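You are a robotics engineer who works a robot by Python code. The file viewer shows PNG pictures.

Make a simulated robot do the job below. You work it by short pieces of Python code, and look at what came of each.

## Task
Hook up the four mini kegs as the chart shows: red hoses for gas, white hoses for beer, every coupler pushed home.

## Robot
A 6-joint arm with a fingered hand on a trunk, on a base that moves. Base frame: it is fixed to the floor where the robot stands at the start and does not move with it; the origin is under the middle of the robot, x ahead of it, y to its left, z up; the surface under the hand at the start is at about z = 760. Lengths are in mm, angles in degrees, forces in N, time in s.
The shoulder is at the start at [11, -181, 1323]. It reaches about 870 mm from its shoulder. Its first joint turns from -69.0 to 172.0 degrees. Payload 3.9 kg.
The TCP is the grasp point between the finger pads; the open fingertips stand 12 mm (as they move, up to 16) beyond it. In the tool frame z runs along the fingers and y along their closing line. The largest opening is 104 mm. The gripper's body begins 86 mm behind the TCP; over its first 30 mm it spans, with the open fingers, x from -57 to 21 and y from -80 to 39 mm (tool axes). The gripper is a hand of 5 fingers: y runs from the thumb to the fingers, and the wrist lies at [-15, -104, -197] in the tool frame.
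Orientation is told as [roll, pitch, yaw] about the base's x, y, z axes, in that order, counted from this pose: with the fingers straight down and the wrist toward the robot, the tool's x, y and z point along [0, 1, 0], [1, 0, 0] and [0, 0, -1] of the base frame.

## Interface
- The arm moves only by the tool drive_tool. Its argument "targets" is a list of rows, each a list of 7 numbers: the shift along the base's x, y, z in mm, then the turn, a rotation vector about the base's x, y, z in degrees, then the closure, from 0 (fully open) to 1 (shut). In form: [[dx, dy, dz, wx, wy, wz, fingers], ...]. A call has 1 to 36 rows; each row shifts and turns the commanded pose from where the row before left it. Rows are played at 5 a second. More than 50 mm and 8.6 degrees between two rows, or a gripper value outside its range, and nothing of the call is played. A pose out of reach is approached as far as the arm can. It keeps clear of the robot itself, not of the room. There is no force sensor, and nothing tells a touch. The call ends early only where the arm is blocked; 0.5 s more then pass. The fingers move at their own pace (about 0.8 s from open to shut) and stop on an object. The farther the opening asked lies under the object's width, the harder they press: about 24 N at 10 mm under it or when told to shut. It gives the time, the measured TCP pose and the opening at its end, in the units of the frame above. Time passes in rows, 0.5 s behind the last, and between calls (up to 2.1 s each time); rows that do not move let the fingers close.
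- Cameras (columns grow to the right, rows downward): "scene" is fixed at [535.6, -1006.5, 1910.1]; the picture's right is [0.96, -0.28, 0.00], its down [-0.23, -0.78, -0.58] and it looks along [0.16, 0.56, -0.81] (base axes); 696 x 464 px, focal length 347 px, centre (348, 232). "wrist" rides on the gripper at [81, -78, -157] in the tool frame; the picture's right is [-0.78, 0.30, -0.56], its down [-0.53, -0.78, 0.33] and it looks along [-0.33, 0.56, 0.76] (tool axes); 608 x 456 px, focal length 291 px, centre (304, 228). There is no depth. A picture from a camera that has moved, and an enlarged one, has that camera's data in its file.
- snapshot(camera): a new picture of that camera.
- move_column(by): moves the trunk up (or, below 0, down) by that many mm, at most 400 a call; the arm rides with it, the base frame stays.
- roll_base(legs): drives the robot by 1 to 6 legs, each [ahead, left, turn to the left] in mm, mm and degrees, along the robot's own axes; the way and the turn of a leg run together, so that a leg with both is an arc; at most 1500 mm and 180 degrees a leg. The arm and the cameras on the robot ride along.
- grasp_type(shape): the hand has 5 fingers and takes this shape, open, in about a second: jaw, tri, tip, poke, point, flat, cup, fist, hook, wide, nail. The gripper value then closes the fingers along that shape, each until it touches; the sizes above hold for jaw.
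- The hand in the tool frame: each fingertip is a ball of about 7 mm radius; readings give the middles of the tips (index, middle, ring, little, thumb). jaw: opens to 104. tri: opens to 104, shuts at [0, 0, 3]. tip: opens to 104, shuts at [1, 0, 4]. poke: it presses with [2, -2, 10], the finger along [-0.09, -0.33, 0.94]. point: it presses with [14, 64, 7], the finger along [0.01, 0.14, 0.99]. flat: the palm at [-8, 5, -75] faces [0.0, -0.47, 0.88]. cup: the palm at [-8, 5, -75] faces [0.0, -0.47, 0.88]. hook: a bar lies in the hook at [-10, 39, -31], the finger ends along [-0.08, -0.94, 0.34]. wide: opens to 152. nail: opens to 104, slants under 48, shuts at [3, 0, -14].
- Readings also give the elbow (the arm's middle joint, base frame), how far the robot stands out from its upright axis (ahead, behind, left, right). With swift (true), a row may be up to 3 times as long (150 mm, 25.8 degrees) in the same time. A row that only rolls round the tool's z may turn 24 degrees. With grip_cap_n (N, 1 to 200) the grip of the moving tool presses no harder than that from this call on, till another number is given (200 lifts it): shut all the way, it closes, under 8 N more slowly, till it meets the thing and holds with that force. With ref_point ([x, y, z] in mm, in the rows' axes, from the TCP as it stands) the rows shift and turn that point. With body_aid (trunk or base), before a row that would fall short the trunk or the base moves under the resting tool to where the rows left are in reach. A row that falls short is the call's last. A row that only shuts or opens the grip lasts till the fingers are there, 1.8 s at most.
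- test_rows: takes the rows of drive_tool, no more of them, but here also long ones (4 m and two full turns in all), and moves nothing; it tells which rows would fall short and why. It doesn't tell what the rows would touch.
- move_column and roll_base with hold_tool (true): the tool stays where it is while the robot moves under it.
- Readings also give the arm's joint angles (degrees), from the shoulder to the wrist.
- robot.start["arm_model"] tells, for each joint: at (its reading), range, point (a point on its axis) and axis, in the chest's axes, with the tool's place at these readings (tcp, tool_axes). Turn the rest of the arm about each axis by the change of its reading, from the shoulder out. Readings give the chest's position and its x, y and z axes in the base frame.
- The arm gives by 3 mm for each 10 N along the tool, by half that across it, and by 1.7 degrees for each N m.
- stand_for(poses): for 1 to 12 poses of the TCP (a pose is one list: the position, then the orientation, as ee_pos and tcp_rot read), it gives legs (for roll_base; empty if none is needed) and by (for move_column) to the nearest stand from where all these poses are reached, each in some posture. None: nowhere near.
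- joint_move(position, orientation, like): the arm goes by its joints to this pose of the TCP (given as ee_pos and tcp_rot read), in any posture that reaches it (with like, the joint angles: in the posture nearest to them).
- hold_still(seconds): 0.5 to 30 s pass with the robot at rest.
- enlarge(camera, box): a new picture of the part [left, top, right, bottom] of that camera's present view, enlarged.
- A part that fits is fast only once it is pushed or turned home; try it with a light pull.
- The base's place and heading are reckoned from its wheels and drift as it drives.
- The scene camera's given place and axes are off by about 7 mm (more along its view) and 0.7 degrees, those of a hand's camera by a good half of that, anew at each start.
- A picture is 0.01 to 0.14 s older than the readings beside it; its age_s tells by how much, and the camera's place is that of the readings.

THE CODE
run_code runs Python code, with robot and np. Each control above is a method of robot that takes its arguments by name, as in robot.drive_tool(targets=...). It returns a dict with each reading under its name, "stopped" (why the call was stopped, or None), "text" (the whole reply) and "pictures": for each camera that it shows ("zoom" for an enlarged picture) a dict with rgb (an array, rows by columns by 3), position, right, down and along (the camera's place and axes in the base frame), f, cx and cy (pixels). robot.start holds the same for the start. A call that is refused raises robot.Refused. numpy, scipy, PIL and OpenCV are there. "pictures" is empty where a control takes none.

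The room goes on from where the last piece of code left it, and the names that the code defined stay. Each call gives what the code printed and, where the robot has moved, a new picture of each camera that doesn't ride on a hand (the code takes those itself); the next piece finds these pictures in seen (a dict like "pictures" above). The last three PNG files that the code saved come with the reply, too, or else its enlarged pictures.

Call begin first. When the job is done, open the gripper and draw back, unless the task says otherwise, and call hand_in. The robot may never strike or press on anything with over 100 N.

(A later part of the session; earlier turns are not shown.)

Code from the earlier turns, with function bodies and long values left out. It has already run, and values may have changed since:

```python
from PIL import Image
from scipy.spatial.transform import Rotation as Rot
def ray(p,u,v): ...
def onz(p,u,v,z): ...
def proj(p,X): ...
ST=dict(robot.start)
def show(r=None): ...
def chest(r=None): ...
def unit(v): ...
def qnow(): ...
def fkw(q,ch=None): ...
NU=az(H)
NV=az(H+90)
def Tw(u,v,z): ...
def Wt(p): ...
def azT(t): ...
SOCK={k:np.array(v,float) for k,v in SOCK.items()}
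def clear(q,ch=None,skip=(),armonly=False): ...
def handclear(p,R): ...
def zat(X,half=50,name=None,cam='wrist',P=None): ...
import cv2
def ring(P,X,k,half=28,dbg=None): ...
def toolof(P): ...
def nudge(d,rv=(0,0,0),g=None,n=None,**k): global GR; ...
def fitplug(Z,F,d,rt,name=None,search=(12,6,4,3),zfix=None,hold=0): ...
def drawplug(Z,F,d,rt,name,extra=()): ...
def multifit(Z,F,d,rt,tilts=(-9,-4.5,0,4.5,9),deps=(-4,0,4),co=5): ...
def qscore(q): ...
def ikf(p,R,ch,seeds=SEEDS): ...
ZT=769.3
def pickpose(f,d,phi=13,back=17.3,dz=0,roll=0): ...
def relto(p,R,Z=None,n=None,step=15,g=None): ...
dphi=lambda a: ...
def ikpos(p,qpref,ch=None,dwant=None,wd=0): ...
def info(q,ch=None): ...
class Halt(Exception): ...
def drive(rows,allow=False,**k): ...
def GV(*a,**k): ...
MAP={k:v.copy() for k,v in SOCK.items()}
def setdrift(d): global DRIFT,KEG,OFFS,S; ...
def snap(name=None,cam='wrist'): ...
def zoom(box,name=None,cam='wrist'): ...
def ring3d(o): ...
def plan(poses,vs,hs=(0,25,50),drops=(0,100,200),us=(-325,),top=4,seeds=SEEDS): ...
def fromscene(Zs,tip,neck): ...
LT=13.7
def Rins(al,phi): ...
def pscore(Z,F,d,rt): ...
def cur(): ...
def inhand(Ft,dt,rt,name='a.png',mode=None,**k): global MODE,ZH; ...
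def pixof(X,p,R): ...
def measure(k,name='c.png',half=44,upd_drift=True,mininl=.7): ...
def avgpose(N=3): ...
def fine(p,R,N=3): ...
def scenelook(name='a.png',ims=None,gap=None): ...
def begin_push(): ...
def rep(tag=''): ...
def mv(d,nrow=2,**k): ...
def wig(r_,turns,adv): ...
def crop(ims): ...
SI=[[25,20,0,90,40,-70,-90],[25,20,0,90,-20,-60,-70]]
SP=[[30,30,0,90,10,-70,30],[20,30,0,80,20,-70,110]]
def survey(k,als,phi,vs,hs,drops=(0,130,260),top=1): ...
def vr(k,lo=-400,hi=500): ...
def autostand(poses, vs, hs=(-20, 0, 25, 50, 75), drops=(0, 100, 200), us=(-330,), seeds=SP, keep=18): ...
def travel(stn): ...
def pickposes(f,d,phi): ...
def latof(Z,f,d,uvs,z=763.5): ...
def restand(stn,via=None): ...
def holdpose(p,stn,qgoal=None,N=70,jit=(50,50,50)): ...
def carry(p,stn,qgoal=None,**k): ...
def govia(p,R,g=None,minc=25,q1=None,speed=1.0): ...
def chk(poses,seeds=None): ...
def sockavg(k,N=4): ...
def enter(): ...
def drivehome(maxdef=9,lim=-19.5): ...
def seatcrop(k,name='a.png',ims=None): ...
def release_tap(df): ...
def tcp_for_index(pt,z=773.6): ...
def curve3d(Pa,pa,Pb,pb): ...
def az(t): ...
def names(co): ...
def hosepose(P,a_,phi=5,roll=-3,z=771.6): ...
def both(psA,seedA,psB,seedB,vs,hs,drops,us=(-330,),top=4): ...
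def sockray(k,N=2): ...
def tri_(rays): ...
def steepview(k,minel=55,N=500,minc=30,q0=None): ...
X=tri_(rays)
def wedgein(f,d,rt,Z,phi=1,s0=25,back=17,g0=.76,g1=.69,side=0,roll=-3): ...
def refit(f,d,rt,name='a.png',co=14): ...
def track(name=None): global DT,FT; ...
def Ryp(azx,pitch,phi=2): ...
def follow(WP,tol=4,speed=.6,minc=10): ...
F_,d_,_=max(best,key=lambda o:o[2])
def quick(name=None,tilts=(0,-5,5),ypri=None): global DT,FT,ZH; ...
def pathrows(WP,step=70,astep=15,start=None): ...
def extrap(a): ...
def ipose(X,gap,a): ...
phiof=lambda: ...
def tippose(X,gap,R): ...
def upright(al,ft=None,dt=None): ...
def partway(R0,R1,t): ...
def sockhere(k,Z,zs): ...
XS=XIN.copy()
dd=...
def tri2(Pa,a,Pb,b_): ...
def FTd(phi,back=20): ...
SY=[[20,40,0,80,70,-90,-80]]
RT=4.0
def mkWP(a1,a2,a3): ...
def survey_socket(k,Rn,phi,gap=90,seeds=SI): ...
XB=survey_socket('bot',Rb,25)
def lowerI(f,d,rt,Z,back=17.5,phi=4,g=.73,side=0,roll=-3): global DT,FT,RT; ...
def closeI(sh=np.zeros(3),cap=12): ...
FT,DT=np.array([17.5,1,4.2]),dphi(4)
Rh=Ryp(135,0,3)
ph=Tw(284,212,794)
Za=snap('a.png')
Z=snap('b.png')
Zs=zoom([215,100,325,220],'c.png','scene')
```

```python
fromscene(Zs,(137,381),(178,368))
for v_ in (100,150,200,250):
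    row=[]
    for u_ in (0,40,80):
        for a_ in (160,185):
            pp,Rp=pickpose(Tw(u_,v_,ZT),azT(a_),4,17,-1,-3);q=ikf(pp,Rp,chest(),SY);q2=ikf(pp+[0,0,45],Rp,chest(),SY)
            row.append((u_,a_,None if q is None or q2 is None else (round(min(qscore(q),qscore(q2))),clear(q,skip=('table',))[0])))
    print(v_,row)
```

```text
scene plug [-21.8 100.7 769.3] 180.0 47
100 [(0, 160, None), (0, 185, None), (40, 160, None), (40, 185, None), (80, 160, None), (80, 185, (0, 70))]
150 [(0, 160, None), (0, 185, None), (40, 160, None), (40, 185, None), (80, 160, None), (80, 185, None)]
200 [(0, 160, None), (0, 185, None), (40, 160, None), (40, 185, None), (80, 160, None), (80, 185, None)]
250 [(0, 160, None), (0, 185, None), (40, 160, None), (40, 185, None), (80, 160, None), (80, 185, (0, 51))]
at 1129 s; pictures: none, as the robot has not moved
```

```python
Rb=Rins(12,8);WB=[(XB-Rb@FTd(8),Rb)]+[(XB-Rins(5,38)@FTd(38),Rins(5,38))]
for P_ in ((-22,100),(20,100)):
    pp,Rp=pickpose(Tw(*P_,ZT),azT(180),4,17,-1,-3);ps=[(pp,Rp),(pp+[0,0,45],Rp),(Tw(135,130,778),Ryp(185,0,3))]
    print(P_);o=plan(ps,(300,400,450,500,550),(0,10,20),(0,70),(-330,-400),3,SY)
    o=both(ps,SY,WB,SI[:1],(450,500,550,600),(0,8,15,20),(0,70,130),(-330,),top=2)
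```

```text
(-22, 100)
   (25.5, 25, (51, 'kegl', 17), (-400, 300, 20, 0), [[-11, 39, 94, 79, -73, -75], [-14, 46, 103, 83, -70, -68], [25, 25, 58, 60, -88, -90]])
   (23.0, 23, (48, 'kegl', 17), (-330, 300, 20, 0), [[-25, 43, 107, 80, -63, -72], [-31, 54, 115, 85, -56, -65], [7, 29, 82, 66, -85, -80]])
   (19.4, 19, (52, 'kegl', 17), (-330, 400, 10, 0), [[-13, 44, 92, 85, -77, -86], [-17, 53, 101, 92, -73, -80], [21, 27, 63, 61, -94, -96]])
(20, 100)
   (25.5, 25, (51, 'kegl', 17), (-400, 300, 20, 0), [[-1, 36, 85, 76, -78, -78], [-4, 42, 94, 81, -78, -71], [25, 25, 58, 60, -88, -90]])
   (25.3, 28, (48, 'kegl', 17), (-330, 300, 20, 0), [[-17, 41, 100, 79, -69, -73], [-21, 49, 108, 85, -65, -67], [7, 29, 82, 66, -85, -80]])
   (23.9, 24, (51, 'kegl', 17), (-330, 400, 20, 0), [[-21, 54, 88, 99, -65, -89], [-28, 66, 96, 109, -57, -86], [6, 40, 72, 78, -84, -90]])
at 1129 s; pictures: none, as the robot has not moved
```

```python
nudge([0,0,-6],n=1);nudge([0,0,0],g=.6);nudge([0,0,45]+NV*10,n=3)
q1=ikpos(Tw(200,150,980),np.array([5,60,0,90,100,-60,-80.]));print(info(q1));GV(*fkw(q1),q1=q1,g=.73)
travel((-335,400,12,0))
Zs=zat(Tw(20,100,770),25,'c.png','scene')
```

```text
q[11, 78, 0, 70, 115, -97, -64] T[201, 150, 980] det -0.38 d[-96, 16, 22] z[-28, 4, -96] cl(83, 'kegl', 4)
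t 1134.6 pos [472.9, 218.5, 981.4] rot [16.9, 0.9, 88.4] gap 28.8 q [8.1, 80.3, 0.0, 72.1, 118.1, -94.7, -63.8] base [-101.4, 503.3, 33.9] stop None
stand (-330, 513, 25.8, 0.0) None
t 1139.9 pos [640.2, 497.1, 1337.3] rot [18.3, -42.5, 3.9] gap 28.8 q [45.4, 29.8, 0.0, 105.3, 10.0, -70.6, 29.5] base [-101.4, 503.3, 33.9] stop None
stand (-344, 391, 11.8, -1.0) None
at 1143 s; pictures: scene, c.png
```

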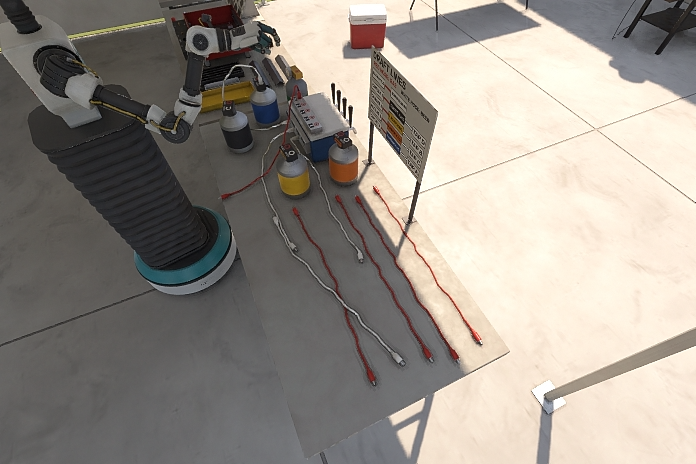

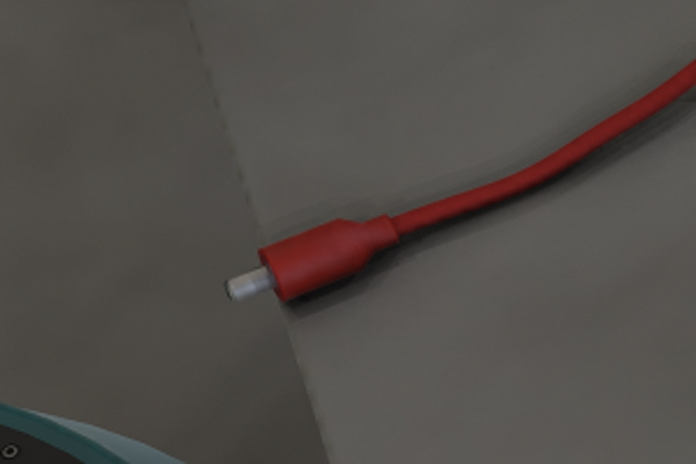

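```python
f,d=fromscene(Zs,(228,290),(394,228))
def hoverI(f,d,rt,seeds=None,up=55,co=18,g=.73,name='a.png'):
    pp,Rp=pickpose(f,d,3,17,-2,-3);q1=ikf(pp+[0,0,up]-d*10,Rp,chest(),(seeds or [])+SP+SY);print(info(q1))
    GV(*fkw(q1),q1=q1,g=g,minc=15)
    return refit(f,d,rt,name,co=co)
def scoop(f,d,rt,Z,back=17.5,phi=3,g=.73,side=0,roll=-3,cap=12,dz=-.6,down=True):
    global FT,DT,RT
    RT=rt;pp,Rp=pickpose(f,d,phi,back,dz,roll);sh=unit([Rp[0,1],Rp[1,1],0])*side
    if down:
        relto(pp+sh+[0,0,20],Rp,Z,g=g);relto(pp+sh+[0,0,3],Rp,step=9)
        f,d,Z=refit(f,d,rt,'a.png',co=4);pp,Rp=pickpose(f,d,phi,back,dz,roll);e=toolof(Z)[0]-pp
        if e[2]>5.5: nudge([0,0,10]);raise Halt(f'descent held up {e}')
    fine(pp+sh,Rp,N=2);print('z',cur()[0][2],'want',pp[2])
    nudge(-sh,g=.8,grip_cap_n=cap,n=1);nudge([0,0,0],g=1.);gaps=[ST['finger_gap']]
    for i in range(4):
        nudge([0,0,1.0],n=2);gaps.append(ST['finger_gap'])
    print('gaps',gaps)
    FT,DT=np.array([back,1,3.+back*np.sin(np.radians(phi))]),dphi(phi);quick('b.png')
f,d,Z=hoverI(f,d,4.0,SY)
scoop(f,d,4.0,Z)
```

```text
scene plug [ -6.8  95.5 769.3] -175.9 54
q[-11, 51, 0, 96, 90, -79, -83] T[20, 97, 826] det -0.77 d[-100, -7, -2] z[-6, 5, -100] cl(86, 'table', 8)
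t 1147.6 pos [304.8, 143.2, 825.9] rot [2.9, -3.0, 102.3] gap 28.8 q [-10.5, 50.4, 0.0, 97.0, 89.7, -79.2, -82.1] base [-98.3, 380.9, 20.1] stop None
plug [  8.3  83.4 769.4] -168.9 score 0.5 tool [ 11.7 -18.8  58.3]
plug [  6.7  82.8 769.5] -170.2 score 0.63 tool [18.6 -0.3  8.7]
  fine [-2.2  1.  -3. ] [-0.1 -0.1 -1.3]
z 774.1 want 772.5069143020794
gaps [10.7, 10.7, 10.7, 10.7, 10.7]
t1156.7 quick F [17.7  1.1 -0.8] phi -6.6 yaw -0.6 pinch [0.  1.3 1.2] score 0.42 gap 10.7
Traceback (most recent call last):
  File "code269", line 20, in <module>
    scoop(f,d,4.0,Z)
    ~~~~~^^^^^^^^^^^
  File "code269", line 18, in scoop
    FT,DT=np.array([back,1,3.+back*np.sin(np.radians(phi))]),dphi(phi);quick('b.png')
                                                                       ~~~~~^^^^^^^^^
Halt: poor in-hand fit
at 1157 s; pictures: scene, a.png, b.png
```

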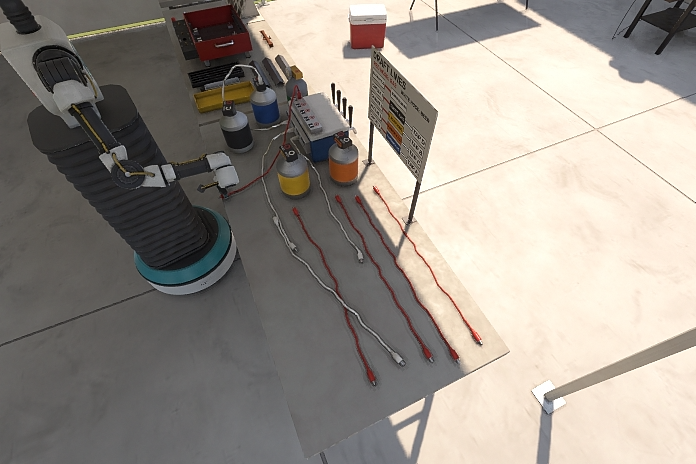

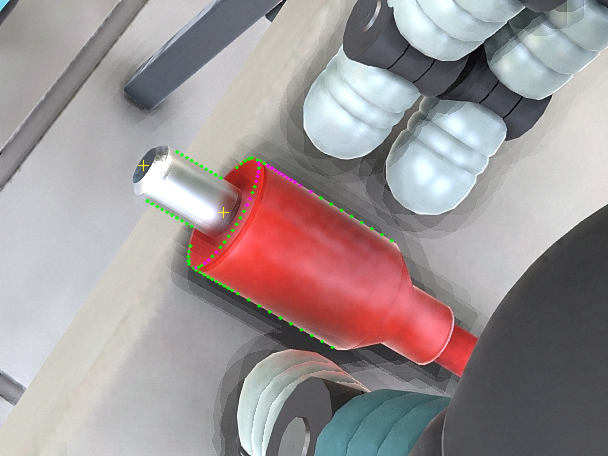

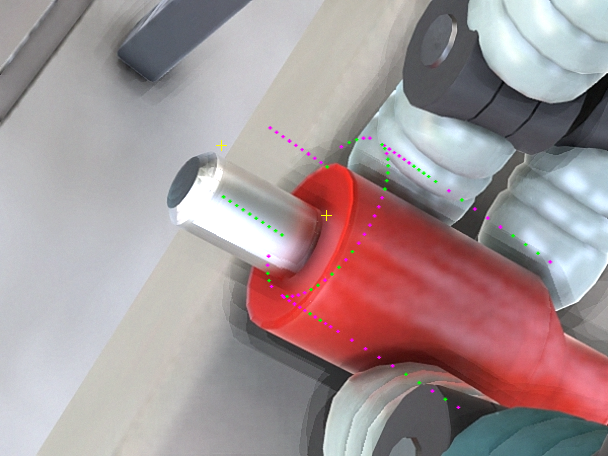

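```python
FT,DT=inhand(np.array([19,0,5.5]),dphi(4),4.0,'a.png');print(ST['fingertips'],cur()[0][2])
```

```text
inhand F [17.5 -1.4  2.9] phi 356.3 yaw -4.2 score 0.72 axis@pinch [ 0.  -0.1  4.1] back 17.5 tips y -0.7 gap 10.7 | alt [(0.72, -0.0, 0.0), (0.72, -0.0, 0.0), (0.62, 0.0, 3.5)]
[[9.1, 12.7, 3.4], [-8.9, 12.5, 3.8], [-24.8, -5.2, -65.8], [-36.6, -5.3, -69.8], [0.1, -14.0, 3.6]] 776.4
at 1157 s; pictures: a.png
```

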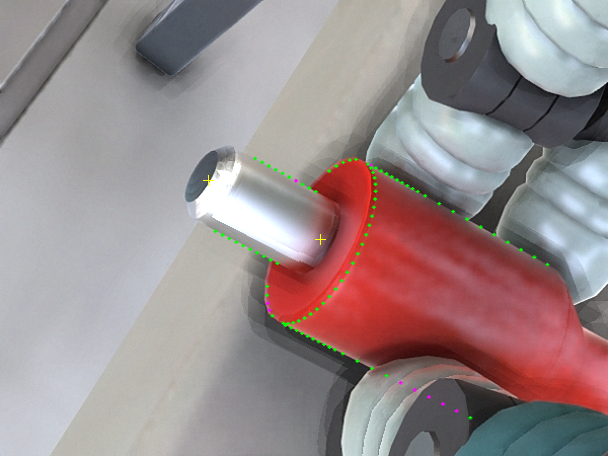

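```python
def quick(name=None):
    global FT,DT,ZH
    if ST['finger_gap']<4: raise Halt('lost')
    p,R=cur();ZH=Z=zat(p+R@FT,50);p,R=toolof(Z);pc=FT-DT*FT[0]/DT[0];L=np.linalg.norm(FT-pc);cand=[]
    for a in range(-24,25,3):
        dt=Rot.from_euler('y',-a,degrees=True).as_matrix()@DT
        for dz in (-2,-1,0,1,2):
            for dx in (-1.5,0,1.5):
                if abs(a)>9 and (dz%2 or dx): continue
                ft=pc+[0,0,dz]+dt*(L+dx);cand.append((pscore(Z,p+R@ft,R@dt,RT).mean()-.002*abs(a),ft,dt))
    cand.sort(key=lambda c:-c[0])
    out=[fitplug(Z,p+R@c[1],R@c[2],RT,search=(7,4,2.5),hold=2) for c in cand[:2]]
    F,d,q=max(out,key=lambda o:o[2])
    if q<.58:
        out+=multifit(Z,p+R@FT,R@DT,RT,tilts=(-8,0,8),deps=(0,),co=7);F,d,q=max(out,key=lambda o:o[2])
    ft,dt=R.T@(F-p),R.T@d
    if name: drawplug(Z,F,d,RT,name)
    print(f"t{ST['clock']} quick F",ft,'phi',round(np.degrees(np.arctan2(dt[2],dt[0])),1),'yaw',round(np.degrees(np.arcsin(dt[1])),1),'pinch',ft-dt*ft[0]/dt[0],'score',round(q,2),'gap',ST['finger_gap'])
    if q<.45: raise Halt('poor in-hand fit')
    FT,DT=ft,dt
DP=[(Tw(70,105,779),Ryp(188,0,3)),(Tw(140,145,780),Ryp(188,0,3))];chk(DP)
drive(pathrows(DP,step=25,astep=6));show();quick('a.png');Zs=zoom([215,65,335,205],'b.png','scene')
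```

```text
(array([  7.,  35.,   0.,  77.,  71., -91., -93.]), 22, (97, 'kegl', 17), [(41, 'table', 8), (96, 'kegl', 0)])
   (array([ 24.,  25.,   0.,  59.,  59., -94., -98.]), 19, (47, 'kegl', 17), [(42, 'table', 8), (45, 'kegl', 1)])
t 1158.6 pos [416.5, 206.4, 781.0] rot [3.1, 0.0, 105.9] gap 10.7 q [23.2, 25.4, 0.0, 61.3, 59.5, -94.5, -96.4] base [-98.3, 380.9, 20.1] stop None
t1158.6 quick F [17.5 -1.4  3. ] phi -3.3 yaw -3.9 pinch [ 0.  -0.2  4.1] score 0.77 gap 10.7
at 1159 s; pictures: scene, a.png, b.png
```

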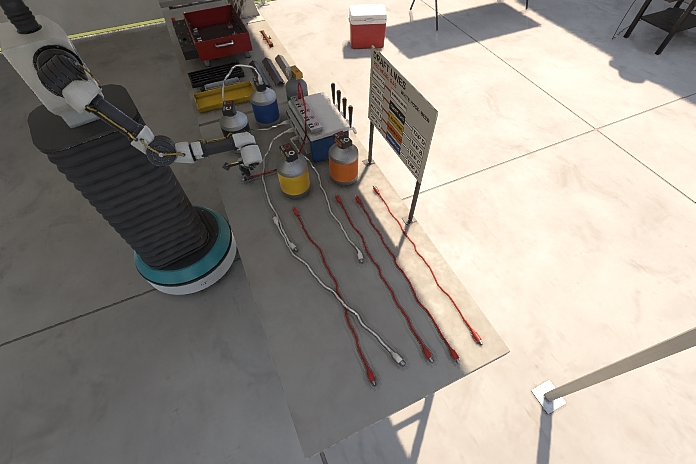

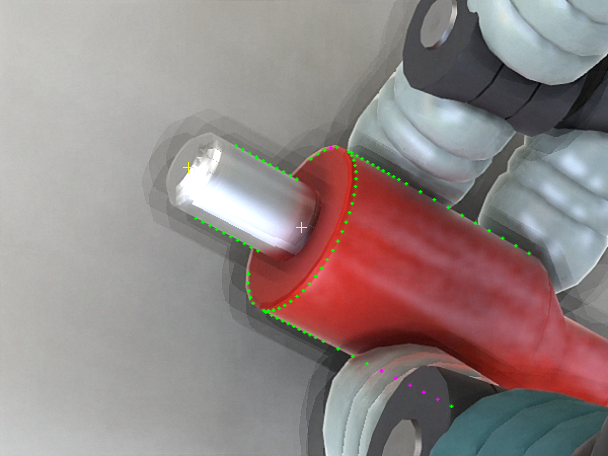

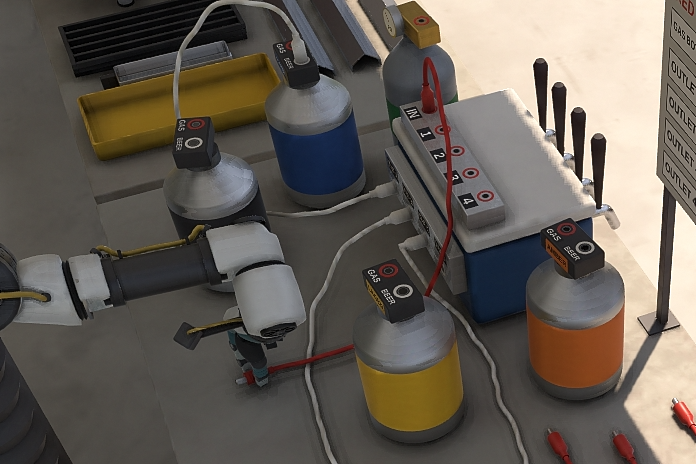

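```python
nudge([0,0,4]-NU*10,n=1)
restand((-330,505,25,70));show();quick()
def steps(WP,tol=6,step=45,astep=8):
    ims=[];ok=True
    for i,w_ in enumerate(WP):
        a0=phiof();drive(pathrows([w_],step=step,astep=astep));quick('t.png');ims.append(np.asarray(Image.open('t.png').resize((400,300))))
        if a0-phiof()>tol: print('OUTWARD at',i);ok=False;break
    while len(ims)%3: ims.append(ims[0]*0)
    Image.fromarray(np.vstack([np.hstack(ims[i:i+3]) for i in range(0,len(ims),3)])).save('t.png');return ok
WP=[(Tw(165,215,800),Ryp(202,5,3)),(Tw(205,245,825),Ryp(210,22,3)),(Tw(248,265,850),Ryp(213,40,3))]
chk(WP);steps(WP);Zs=zoom([215,65,335,205],'b.png','scene')
```

```text
at new stand (array([-15.,  70.,   0.,  77., 114., -73., -98.]), 20, (47, 'table', 8))
stand (-326, 512, 24.2, -1.0) None
stand (-326, 512, 24.2, 70.0) None
t 1166.1 pos [403.9, 203.1, 783.8] rot [3.2, -0.2, 105.5] gap 10.9 q [-16.1, 70.5, 0.0, 77.8, 113.8, -72.8, -97.7] base [-98.0, 503.0, 32.4] stop None
t1166.1 quick F [17.4 -1.7  2.6] phi -4.5 yaw -3.9 pinch [ 0.  -0.5  3.9] score 0.78 gap 10.9
   (array([  0.,  59.,   0.,  82.,  96., -87., -99.]), 26, (44, 'kegl', 17), [(52, 'kegl', 0), (62, 'table', 8)])
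   (array([  -0.,   62.,    0.,   85.,  103.,  -78., -113.]), 28, (48, 'kegl', 17), [(57, 'kegs', 16), (59, 'kegl', 0)])
   (array([   0.,   63.,    0.,   82.,  113.,  -69., -130.]), 27, (43, 'kegl', 17), [(52, 'kegl', 0), (55, 'kegs', 14)])
t1167.2 quick F [16.9 -0.5  4.6] phi -3.8 yaw -3.1 pinch [0.  0.4 5.7] score 0.59 gap 10.9
t1168.4 quick F [16.7 -1.1  3.6] phi -5.8 yaw -4.4 pinch [0.  0.2 5.3] score 0.72 gap 10.5
t1169.4 quick F [16.7 -0.8  4. ] phi -7.5 yaw -5.0 pinch [0.  0.7 6.2] score 0.68 gap 10.5
at 1169 s; pictures: scene, t.png, b.png
```

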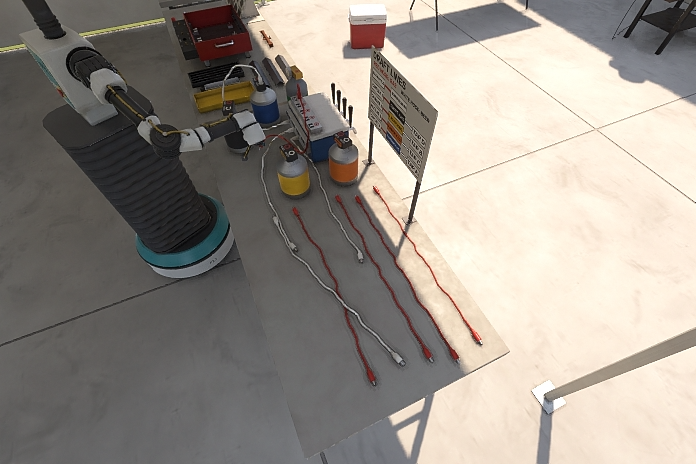

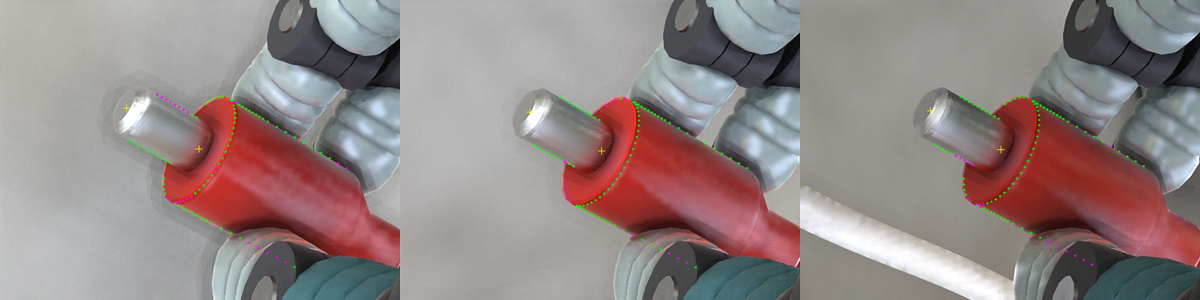

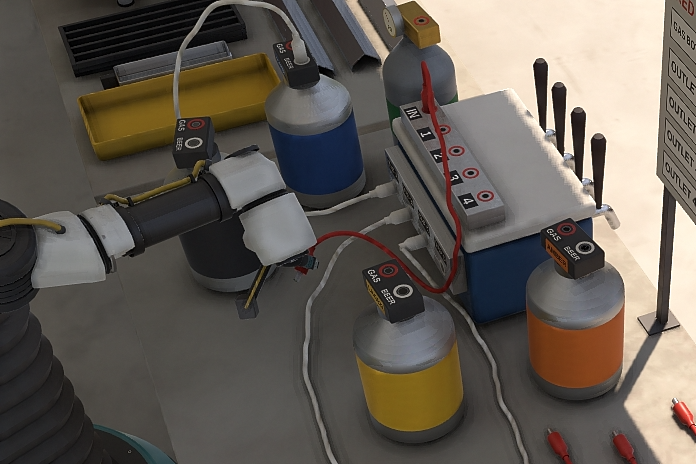

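```python
quick();pc=FT-DT*FT[0]/DT[0]
if pc[2]<7.6 and phiof()>-15:
    drive(pathrows([(Tw(345,330,930),Ryp(212,62,3)),(Tw(425,405,1040),Ryp(207,80,3))],step=75,astep=14),swift=True);show()
else:
    drive(pathrows([(Tw(165,215,800),Ryp(202,5,3)),(Tw(135,160,780),Ryp(190,0,3))],step=60,astep=14),swift=True);show()
quick('a.png');Zs=zoom([215,45,335,185],'b.png','scene')
```

```text
t1169.4 quick F [16.9 -1.   3.5] phi -7.5 yaw -4.9 pinch [0.  0.5 5.8] score 0.69 gap 10.5
t 1171.0 pos [664.2, 503.7, 1040.6] rot [-76.9, 0.1, 125.1] gap 10.4 q [31.5, 45.5, 0.0, 78.0, 103.3, -58.0, -139.0] base [-98.0, 503.0, 32.4] stop None
t1171.0 quick F [18.1 -1.2  2.8] phi -7.1 yaw -4.2 pinch [0.  0.1 5.1] score 0.73 gap 10.4
at 1172 s; pictures: scene, a.png, b.png
```

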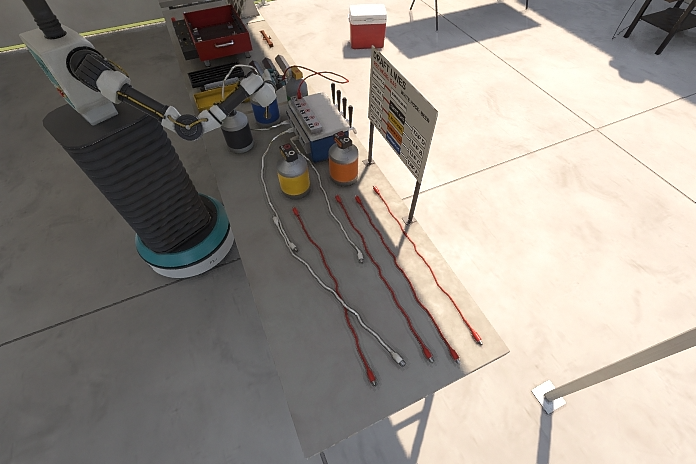

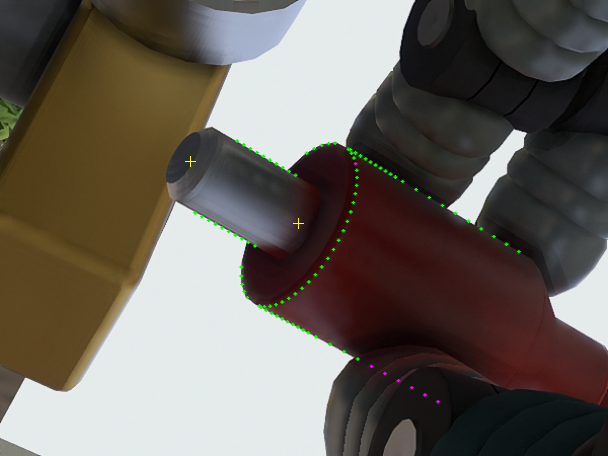

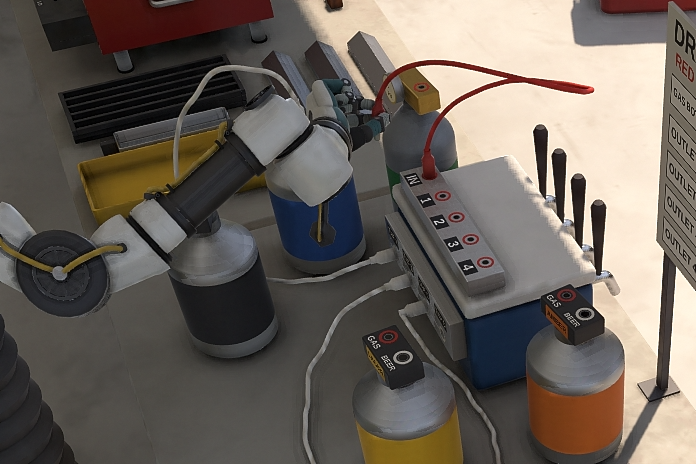

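```python
for al in (5,15,25,35):
    R=upright(al);p,R=tippose(SOCK['bot'],-5,R);q=ikf(p,R,chest(),[qnow()]);print(al,None if q is None else (np.round(q),round(qscore(q)),clear(q,armonly=True)),handclear(p,R)[:2])
quick('a.png');Zs=zoom([255,45,365,145],'b.png','scene')
```

```text
5 (array([  40.,   25.,    0.,   65.,   99.,  -28., -164.]), 4, (15, 'kegs', 9)) [(4, 'bottle', 9), (46, 'plIN', 7)]
15 None [(6, 'bottle', 9), (29, 'box', 12)]
25 None [(7, 'box', 12), (9, 'bottle', 9)]
35 None [(-14, 'box', 12), (-2, 'man', 12)]
t1171.0 quick F [18.7  0.2  4.1] phi -3.8 yaw 0.4 pinch [0.  0.  5.3] score 0.71 gap 10.4
at 1176 s; pictures: a.png, b.png
```

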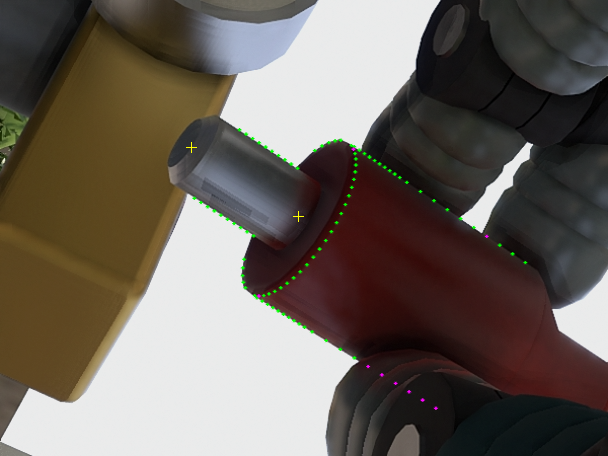

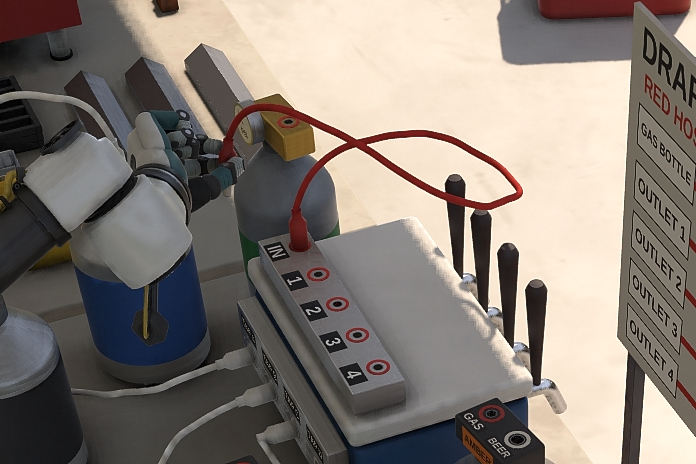

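```python
R1=upright(8);pt=tippose(SOCK['bot'],150,R1);q=ikf(*pt,chest(),[qnow()]);print(info(q))
drive(pathrows([(cur()[0]+[0,0,50],partway(cur()[1],R1,.3)),pt],step=45,astep=8))
X,o=measure('bot','c.png',upd_drift=False,mininl=.55)
XS=SOCK['bot'].copy();Z=zat(X,50);o=ring(Z,X,'bot');oo,dd=ray(Z,*o['uv']);Xz=oo+dd*(1018.3-oo[2])/dd[2];print(X,Xz)
XS=.5*(ring3d(o)+Xz);XS=.7*XS+.3*np.r_[X[:2],XS[2]];XS[2]=1018.3;d_=XS-MAP['bot'];d_[2]=0;setdrift(d_);print(XS)
quick('a.png')
R1=upright(7);pt=tippose(XS,10,R1);q=ikf(*pt,chest(),[qnow()]);print(info(q))
if qscore(q)>2 and clear(q)[0]>10:
    drive(pathrows([pt],step=35,astep=6));quick('a.png')
    Zs=zat(XS+[0,0,12],12,'b.png','scene');p,R=toolof(ZH);tip=p+R@(FT+DT*LT);print('tip',tip-XS,'pred',np.array(proj(Zs,tip))-np.array(proj(Zs,XS)))
```

```text
q[49, 26, 0, 79, 64, -42, -125] T[513, 487, 1200] det -0.88 d[0, 0, -100] z[99, 14, 7] cl(68, 'kegs', 24)
socket bot [ 741.4  623.9 1016.7] vs map [ 0.4 24.6 -0.8] z-based [-0.7 23.4  0. ] inl 0.32 elev 27
Traceback (most recent call last):
  File "code275", line 3, in <module>
    X,o=measure('bot','c.png',upd_drift=False,mininl=.55)
        ~~~~~~~^^^^^^^^^^^^^^^^^^^^^^^^^^^^^^^^^^^^^^^^^^
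  File "code109", line 10, in measure
    if o['inl']<mininl: raise Halt('poor ring fit')
                        ^^^^^^^^^^^^^^^^^^^^^^^^^^^
Halt: poor ring fit
at 1181 s; pictures: scene, c.png
```

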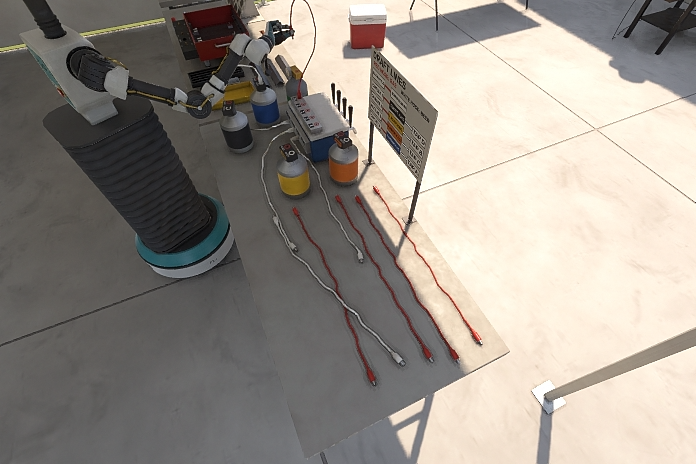

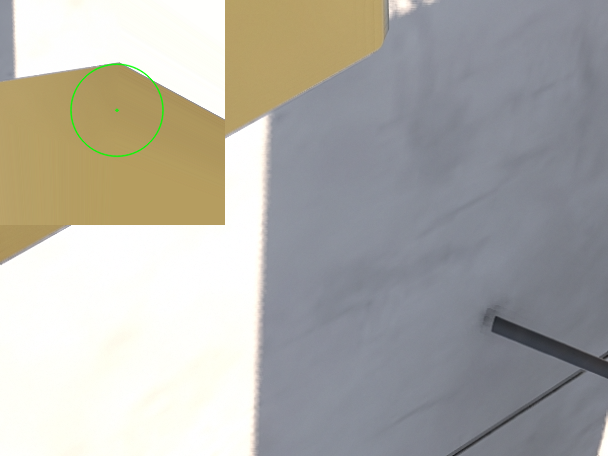

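```python
p,R=cur();R1=Rot.from_rotvec(R[:,1]*20,degrees=True).as_matrix()@R;p1=p+[0,0,-55]+NU*5
print(Wt(R1[:,2]+NU*300.7),pixof(SOCK['bot'],p1,R1),info(ikf(p1,R1,chest(),[qnow()])))
drive(pathrows([(p1,R1)],step=35,astep=7))
X,o=measure('bot','c.png',upd_drift=False,mininl=.55)
XS=X.copy();rays=sockray('bot');Xz=np.mean([r[0]+r[1]*(1018.3-r[0][2])/r[1][2] for r in rays],0);Xr=np.mean([r[2] for r in rays],0);print(Xz,Xr)
XS=.5*(Xz+Xr);XS[2]=1018.3;d_=XS-MAP['bot'];d_[2]=0;setdrift(d_);print(XS)
quick('a.png')
R1=upright(7);pt=tippose(XS,10,R1);q=ikf(*pt,chest(),[qnow()]);print(info(q))
if qscore(q)>2 and clear(q)[0]>10:
    drive(pathrows([tippose(XS,50,R1),pt],step=35,astep=6));quick('a.png')
    Zs=zat(XS+[0,0,12],12,'b.png','scene');p,R=toolof(ZH);tip=p+R@(FT+DT*LT);print('tip',tip-XS,'pred',np.array(proj(Zs,tip))-np.array(proj(Zs,XS)))
```

```text
[ 1.   0.1 -0.3] (array([102.1, 203.3]), np.float64(169.93458668897833)) q[55, 23, 0, 71, 54, -57, -110] T[517, 490, 1146] det -1.07 d[-34, -5, -94] z[95, 13, -28] cl(71, 'kegs', 35)
socket bot [ 739.6  598.9 1020.6] vs map [-1.4 -0.4  3.1] z-based [3.4 3.4 0. ] inl 0.9 elev 27
[ 741.5  599.9 1018.3] [ 739.4  598.2 1019.6]
[ 740.5  599.1 1018.3]
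t1184.6 quick F [20.4 -0.9  2.7] phi -3.5 yaw 0.0 pinch [ 0.  -0.9  3.9] score 0.6 gap 9.6
q[41, 25, 0, 70, 82, -33, -148] T[513, 489, 1062] det -0.68 d[0, 0, -100] z[99, 12, 6] cl(21, 'kegs', 26)
t1186.9 quick F [19.8 -1.3  3.8] phi -4.4 yaw -3.6 pinch [ 0.  -0.   5.3] score 0.67 gap 10.3
tip [0.8 1.9 9.8] pred [ -2.7 -35.3]
at 1188 s; pictures: scene, c.png, a.png, b.png
```

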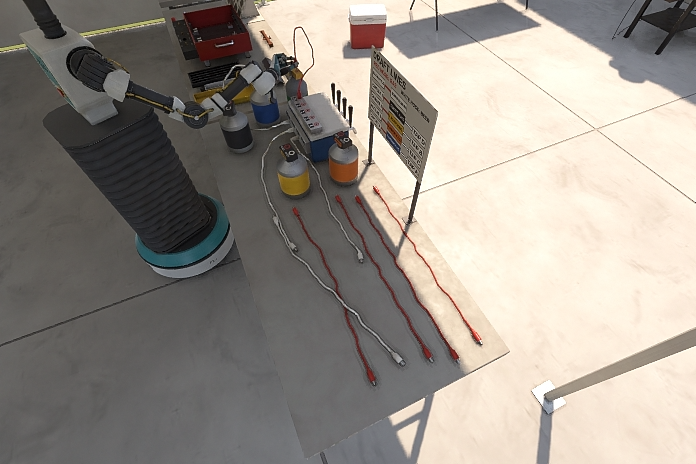

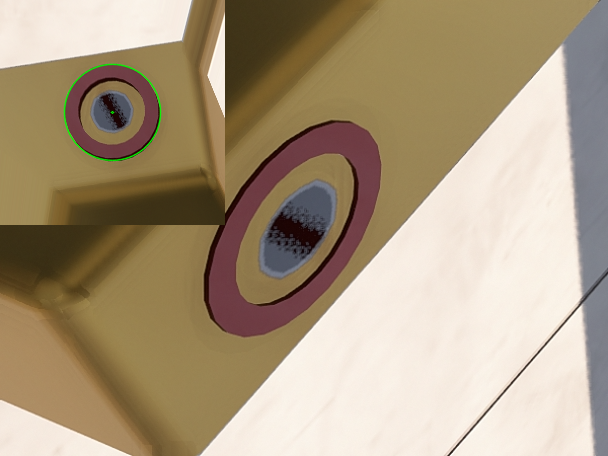

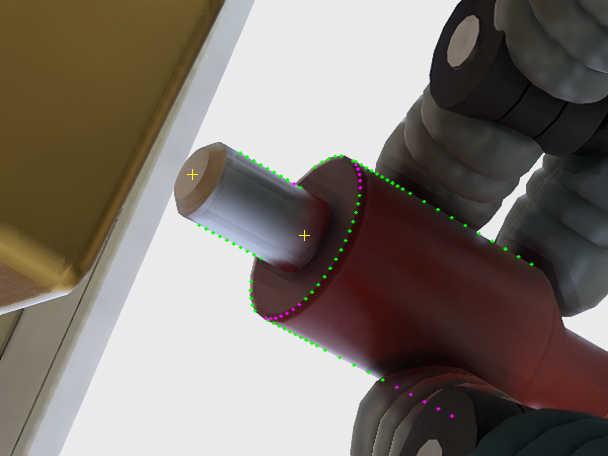

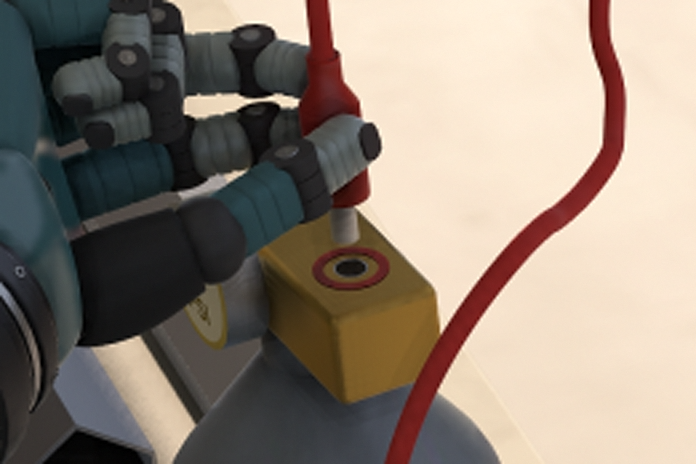

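```python
nudge([-.3,-1.2,-7],n=2);quick('a.png')
Zs=zat(XS+[0,0,12],12,'t.png','scene');p,R=toolof(ZH);p=.5*(p+cur()[0]);tip=p+R@(FT+DT*LT);print('tip',tip-XS,'pred',np.array(proj(Zs,tip))-np.array(proj(Zs,XS)))
def bigscene(Zs,X,name='b.png'):
    u,v=proj(Zs,X);im=cv2.getRectSubPix(np.asarray(Zs['rgb']).astype(np.float32),(130,130),(float(u),float(v-22)));im=cv2.resize(im,None,fx=5,fy=5,interpolation=cv2.INTER_CUBIC)
    Image.fromarray(np.clip(im*min(2.2,240/np.percentile(im,98)),0,255).astype(np.uint8)).save(name)
bigscene(Zs,XS)
```

```text
t1188.5 quick F [19.6 -1.3  3.7] phi -5.5 yaw -4.1 pinch [0.  0.1 5.6] score 0.74 gap 10.7
tip [-0.2 -0.5  3.3] pred [-1.8 -9.5]
at 1189 s; pictures: scene, a.png, t.png, b.png
```

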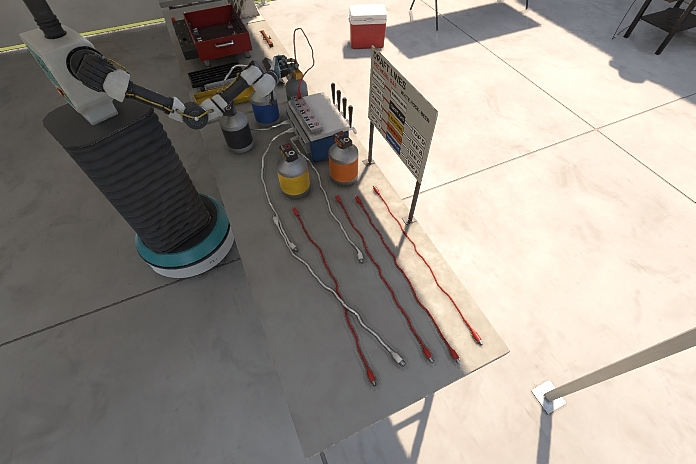

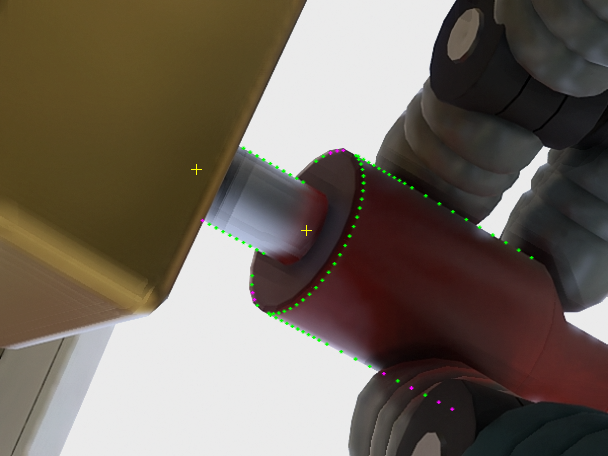

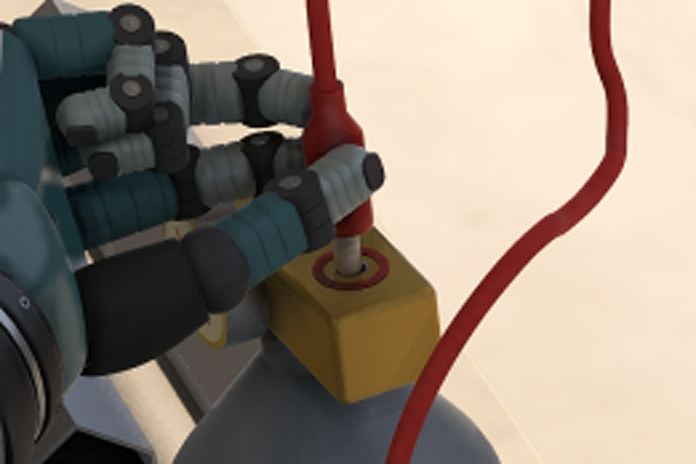

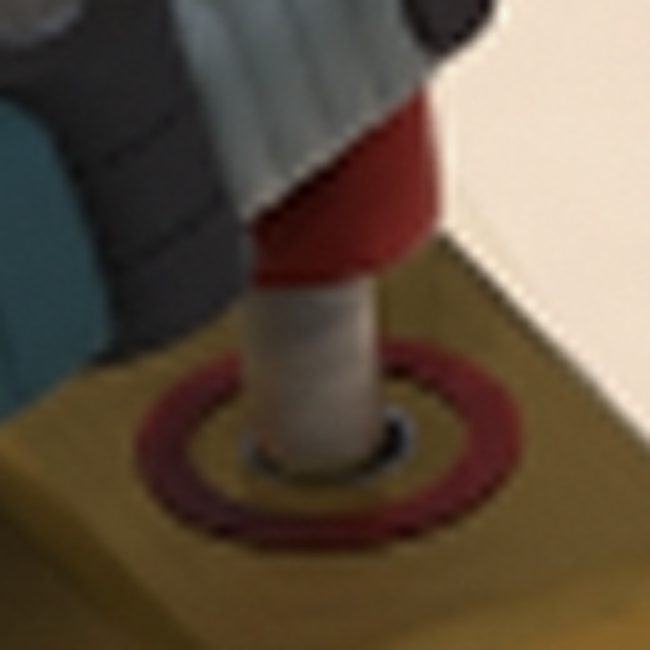

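```python
begin_push();mv([.5,.8,0],1);mv([0,0,-3.5]);rep();mv([0,0,-3]);g_,df,sd=rep()
Zs=zat(XS+[0,0,12],12,'t.png','scene');bigscene(Zs,XS);quick('a.png')
```

```text
tip -0.0 deficit 0.2 side [-0.6  0.   0. ] lat [0.4 0.3 0. ] gap 10.7 idx [ 8.1 12.3  4.3] th [  0.1 -14.    3.5]
   tip -2.3 deficit 0.9 side [-0.5  0.7  0. ] lat [0.6 0.9 0. ] gap 10.7 idx [ 8.1 12.3  4.3] th [  0.1 -14.    3.5]
t1192.0 quick F [19.5 -1.1  3.6] phi -4.8 yaw -3.2 pinch [0.  0.1 5.2] score 0.62 gap 10.7
at 1192 s; pictures: scene, t.png, b.png, a.png
```

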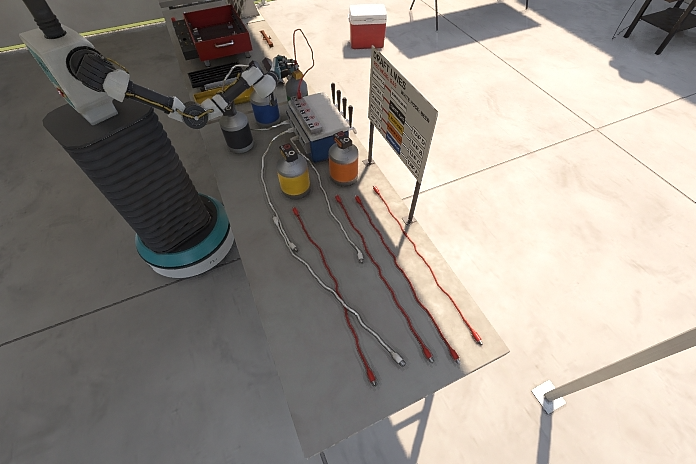

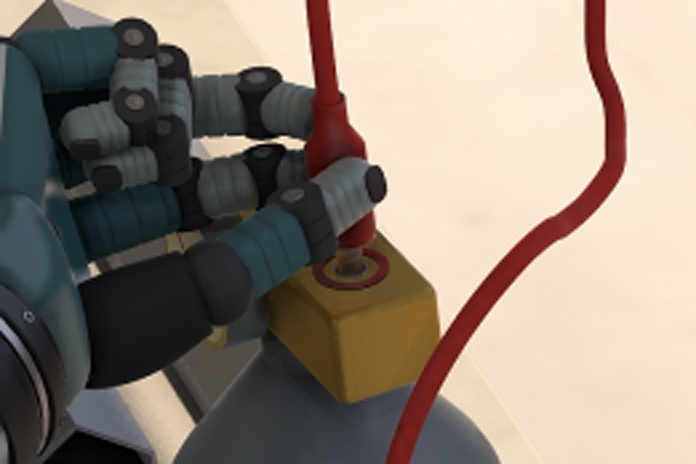

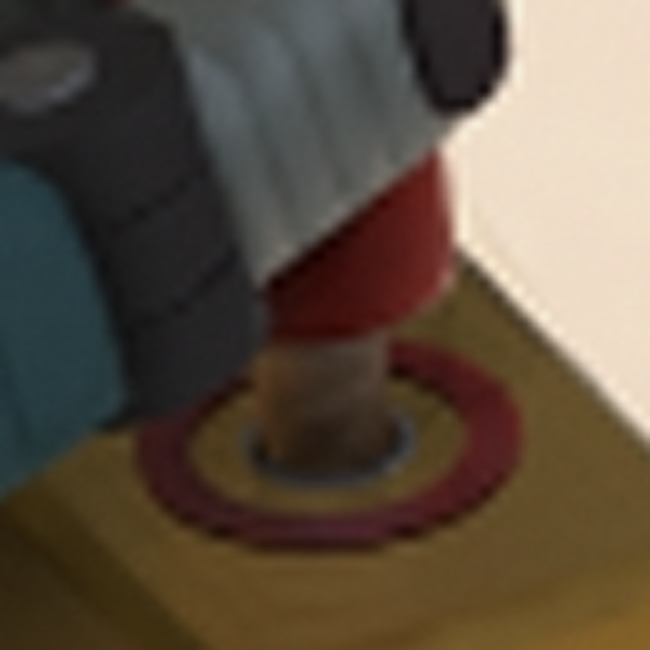

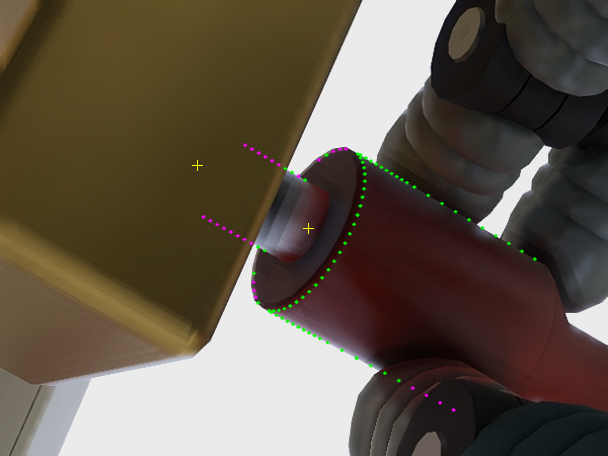

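```python
mv([0,0,-3.5],grip_cap_n=30);g_,df,sd=rep()
if df>1.5: wig(1.2,1,1.5);g_,df,sd=rep()
Rr=Rins(8,24);FTn=np.array([0,0,3.5])+21*dphi(24);Fw=XS+[0,0,LT+g_];pr=Fw-Rr@FTn
print(info(ikf(pr,Rr,chest(),[qnow()])),info(ikf(pr-[0,0,LT+g_],Rr,chest(),[qnow()])))
if g_<-5:
    mv([0,0,max(df,0)],1);nudge([0,0,0],g=.77)
    p,R=cur();d_=pr-p;rv=Rot.from_matrix(Rr@R.T).as_rotvec(degrees=True);nudge(d_,rv,n=5)
    FT,DT=FTn,dphi(24);quick('a.png')
Zs=zat(XS+[0,0,12],12,'b.png','scene')
```

```text
tip -6.1 deficit 0.6 side [ 0.1 -0.3  0. ] lat [1.3 0.3 0. ] gap 9.3 idx [ 8.1 12.3  4.3] th [  1.1 -13.5   3.3]
q[51, 23, 0, 64, 56, -55, -113] T[514, 488, 1048] det -1.02 d[-47, -12, -88] z[90, 13, -41] cl(25, 'bottle', 9) q[50, 23, 0, 64, 57, -54, -114] T[514, 488, 1041] det -1.00 d[-47, -12, -88] z[90, 13, -41] cl(17, 'bottle', 9)
t1196.3 quick F [18.4  1.9 13.7] phi 24.3 yaw -2.3 pinch [0.  2.7 5.4] score 0.68 gap 23.8
at 1196 s; pictures: scene, a.png, b.png
```

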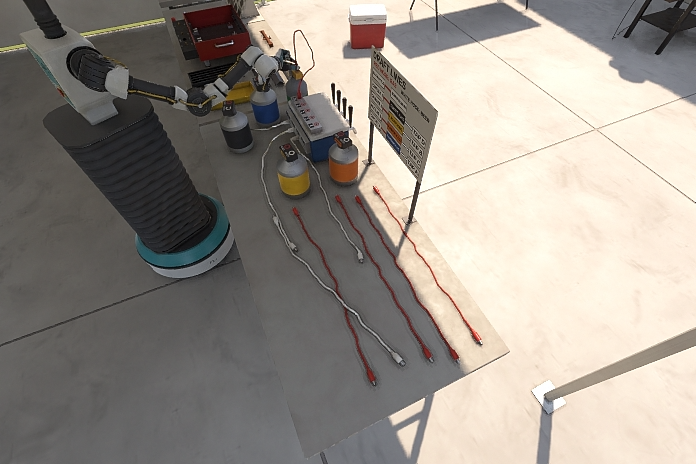

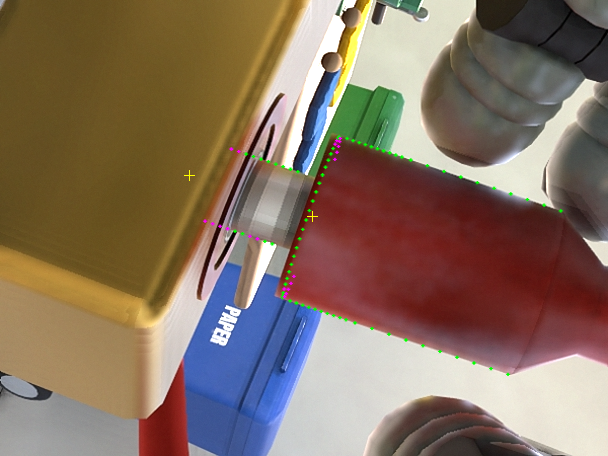

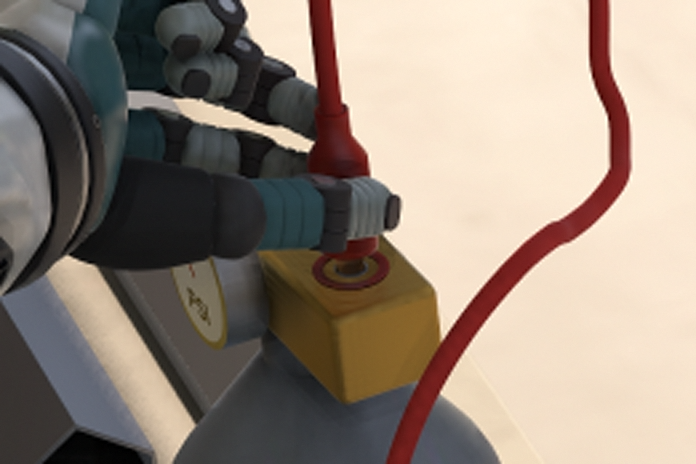

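```python
p,R=cur();sh=np.array([0,1.8,2.6]);nudge(R@sh,n=1);FT=FT-sh
nudge([0,0,0],g=1.,grip_cap_n=30);print(ST['finger_gap'])
def pushhome(k,maxit=9,name='a.png',adv=2.5):
    begin_push();ims=[];g_,df,sd=rep('start')
    for i in range(maxit):
        wig(1.2 if df<6 else 2.0,1,adv if df<6 else (1.0 if df<9 else 0));g_,df,sd=rep();seatcrop(k,ims=ims)
        if g_<-14.2 and df>5.5 or g_<-18: break
    Image.fromarray(np.hstack(ims[-3:])).save(name);return g_,df
g_,df=pushhome('bot');Zs=zat(XS+[0,0,12],12,'b.png','scene')
```

```text
10.2
  start tip -5.1 deficit 0.6 side [0.3 0.3 0. ] lat [2.1 4.1 0. ] gap 9.5 idx [ 7.5 12.2  3.8] th [ -0.1 -12.8   2.4]
   tip -6.2 deficit 1.9 side [-1.6 -0.9  0. ] lat [0.3 3.  0. ] gap 9.2 idx [ 8.6 12.   3.8] th [ -1.3 -12.9   2.6]
   tip -6.3 deficit 4.3 side [-1.2 -1.   0. ] lat [0.7 3.  0. ] gap 8.7 idx [10.  10.7  3.5] th [ -1.3 -12.9   2.6]
   tip -8.8 deficit 4.3 side [-0.6 -1.6  0. ] lat [1.4 2.5 0. ] gap 9.2 idx [ 6.1 11.   4.3] th [ -2.2 -13.8   2.1]
   tip -10.3 deficit 5.3 side [-0.6 -1.1  0. ] lat [1.5 3.  0. ] gap 9.1 idx [ 6.2 12.   3.9] th [ -1.1 -13.4   2. ]
   tip -11.3 deficit 6.8 side [ 1.2 -0.5  0. ] lat [3.3 3.6 0. ] gap 8.4 idx [ 9.4 11.   3.9] th [ -1.1 -13.4   2. ]
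   tip -12.2 deficit 6.9 side [ 0.3 -0.6  0. ] lat [2.5 3.5 0. ] gap 7.9 idx [ 9.7 11.6  3.7] th [ -1.1 -13.4   2. ]
   tip -13.3 deficit 6.8 side [0.3 0.5 0. ] lat [2.4 4.6 0. ] gap 7.9 idx [ 9.7 11.6  3.7] th [ -0.5 -12.9   2.4]
   tip -15.0 deficit 6.1 side [ 0.8 -1.8  0. ] lat [2.9 2.3 0. ] gap 8.4 idx [ 8.4 12.3  5.2] th [  0.8 -12.    2.4]
at 1217 s; pictures: scene, a.png, b.png
```

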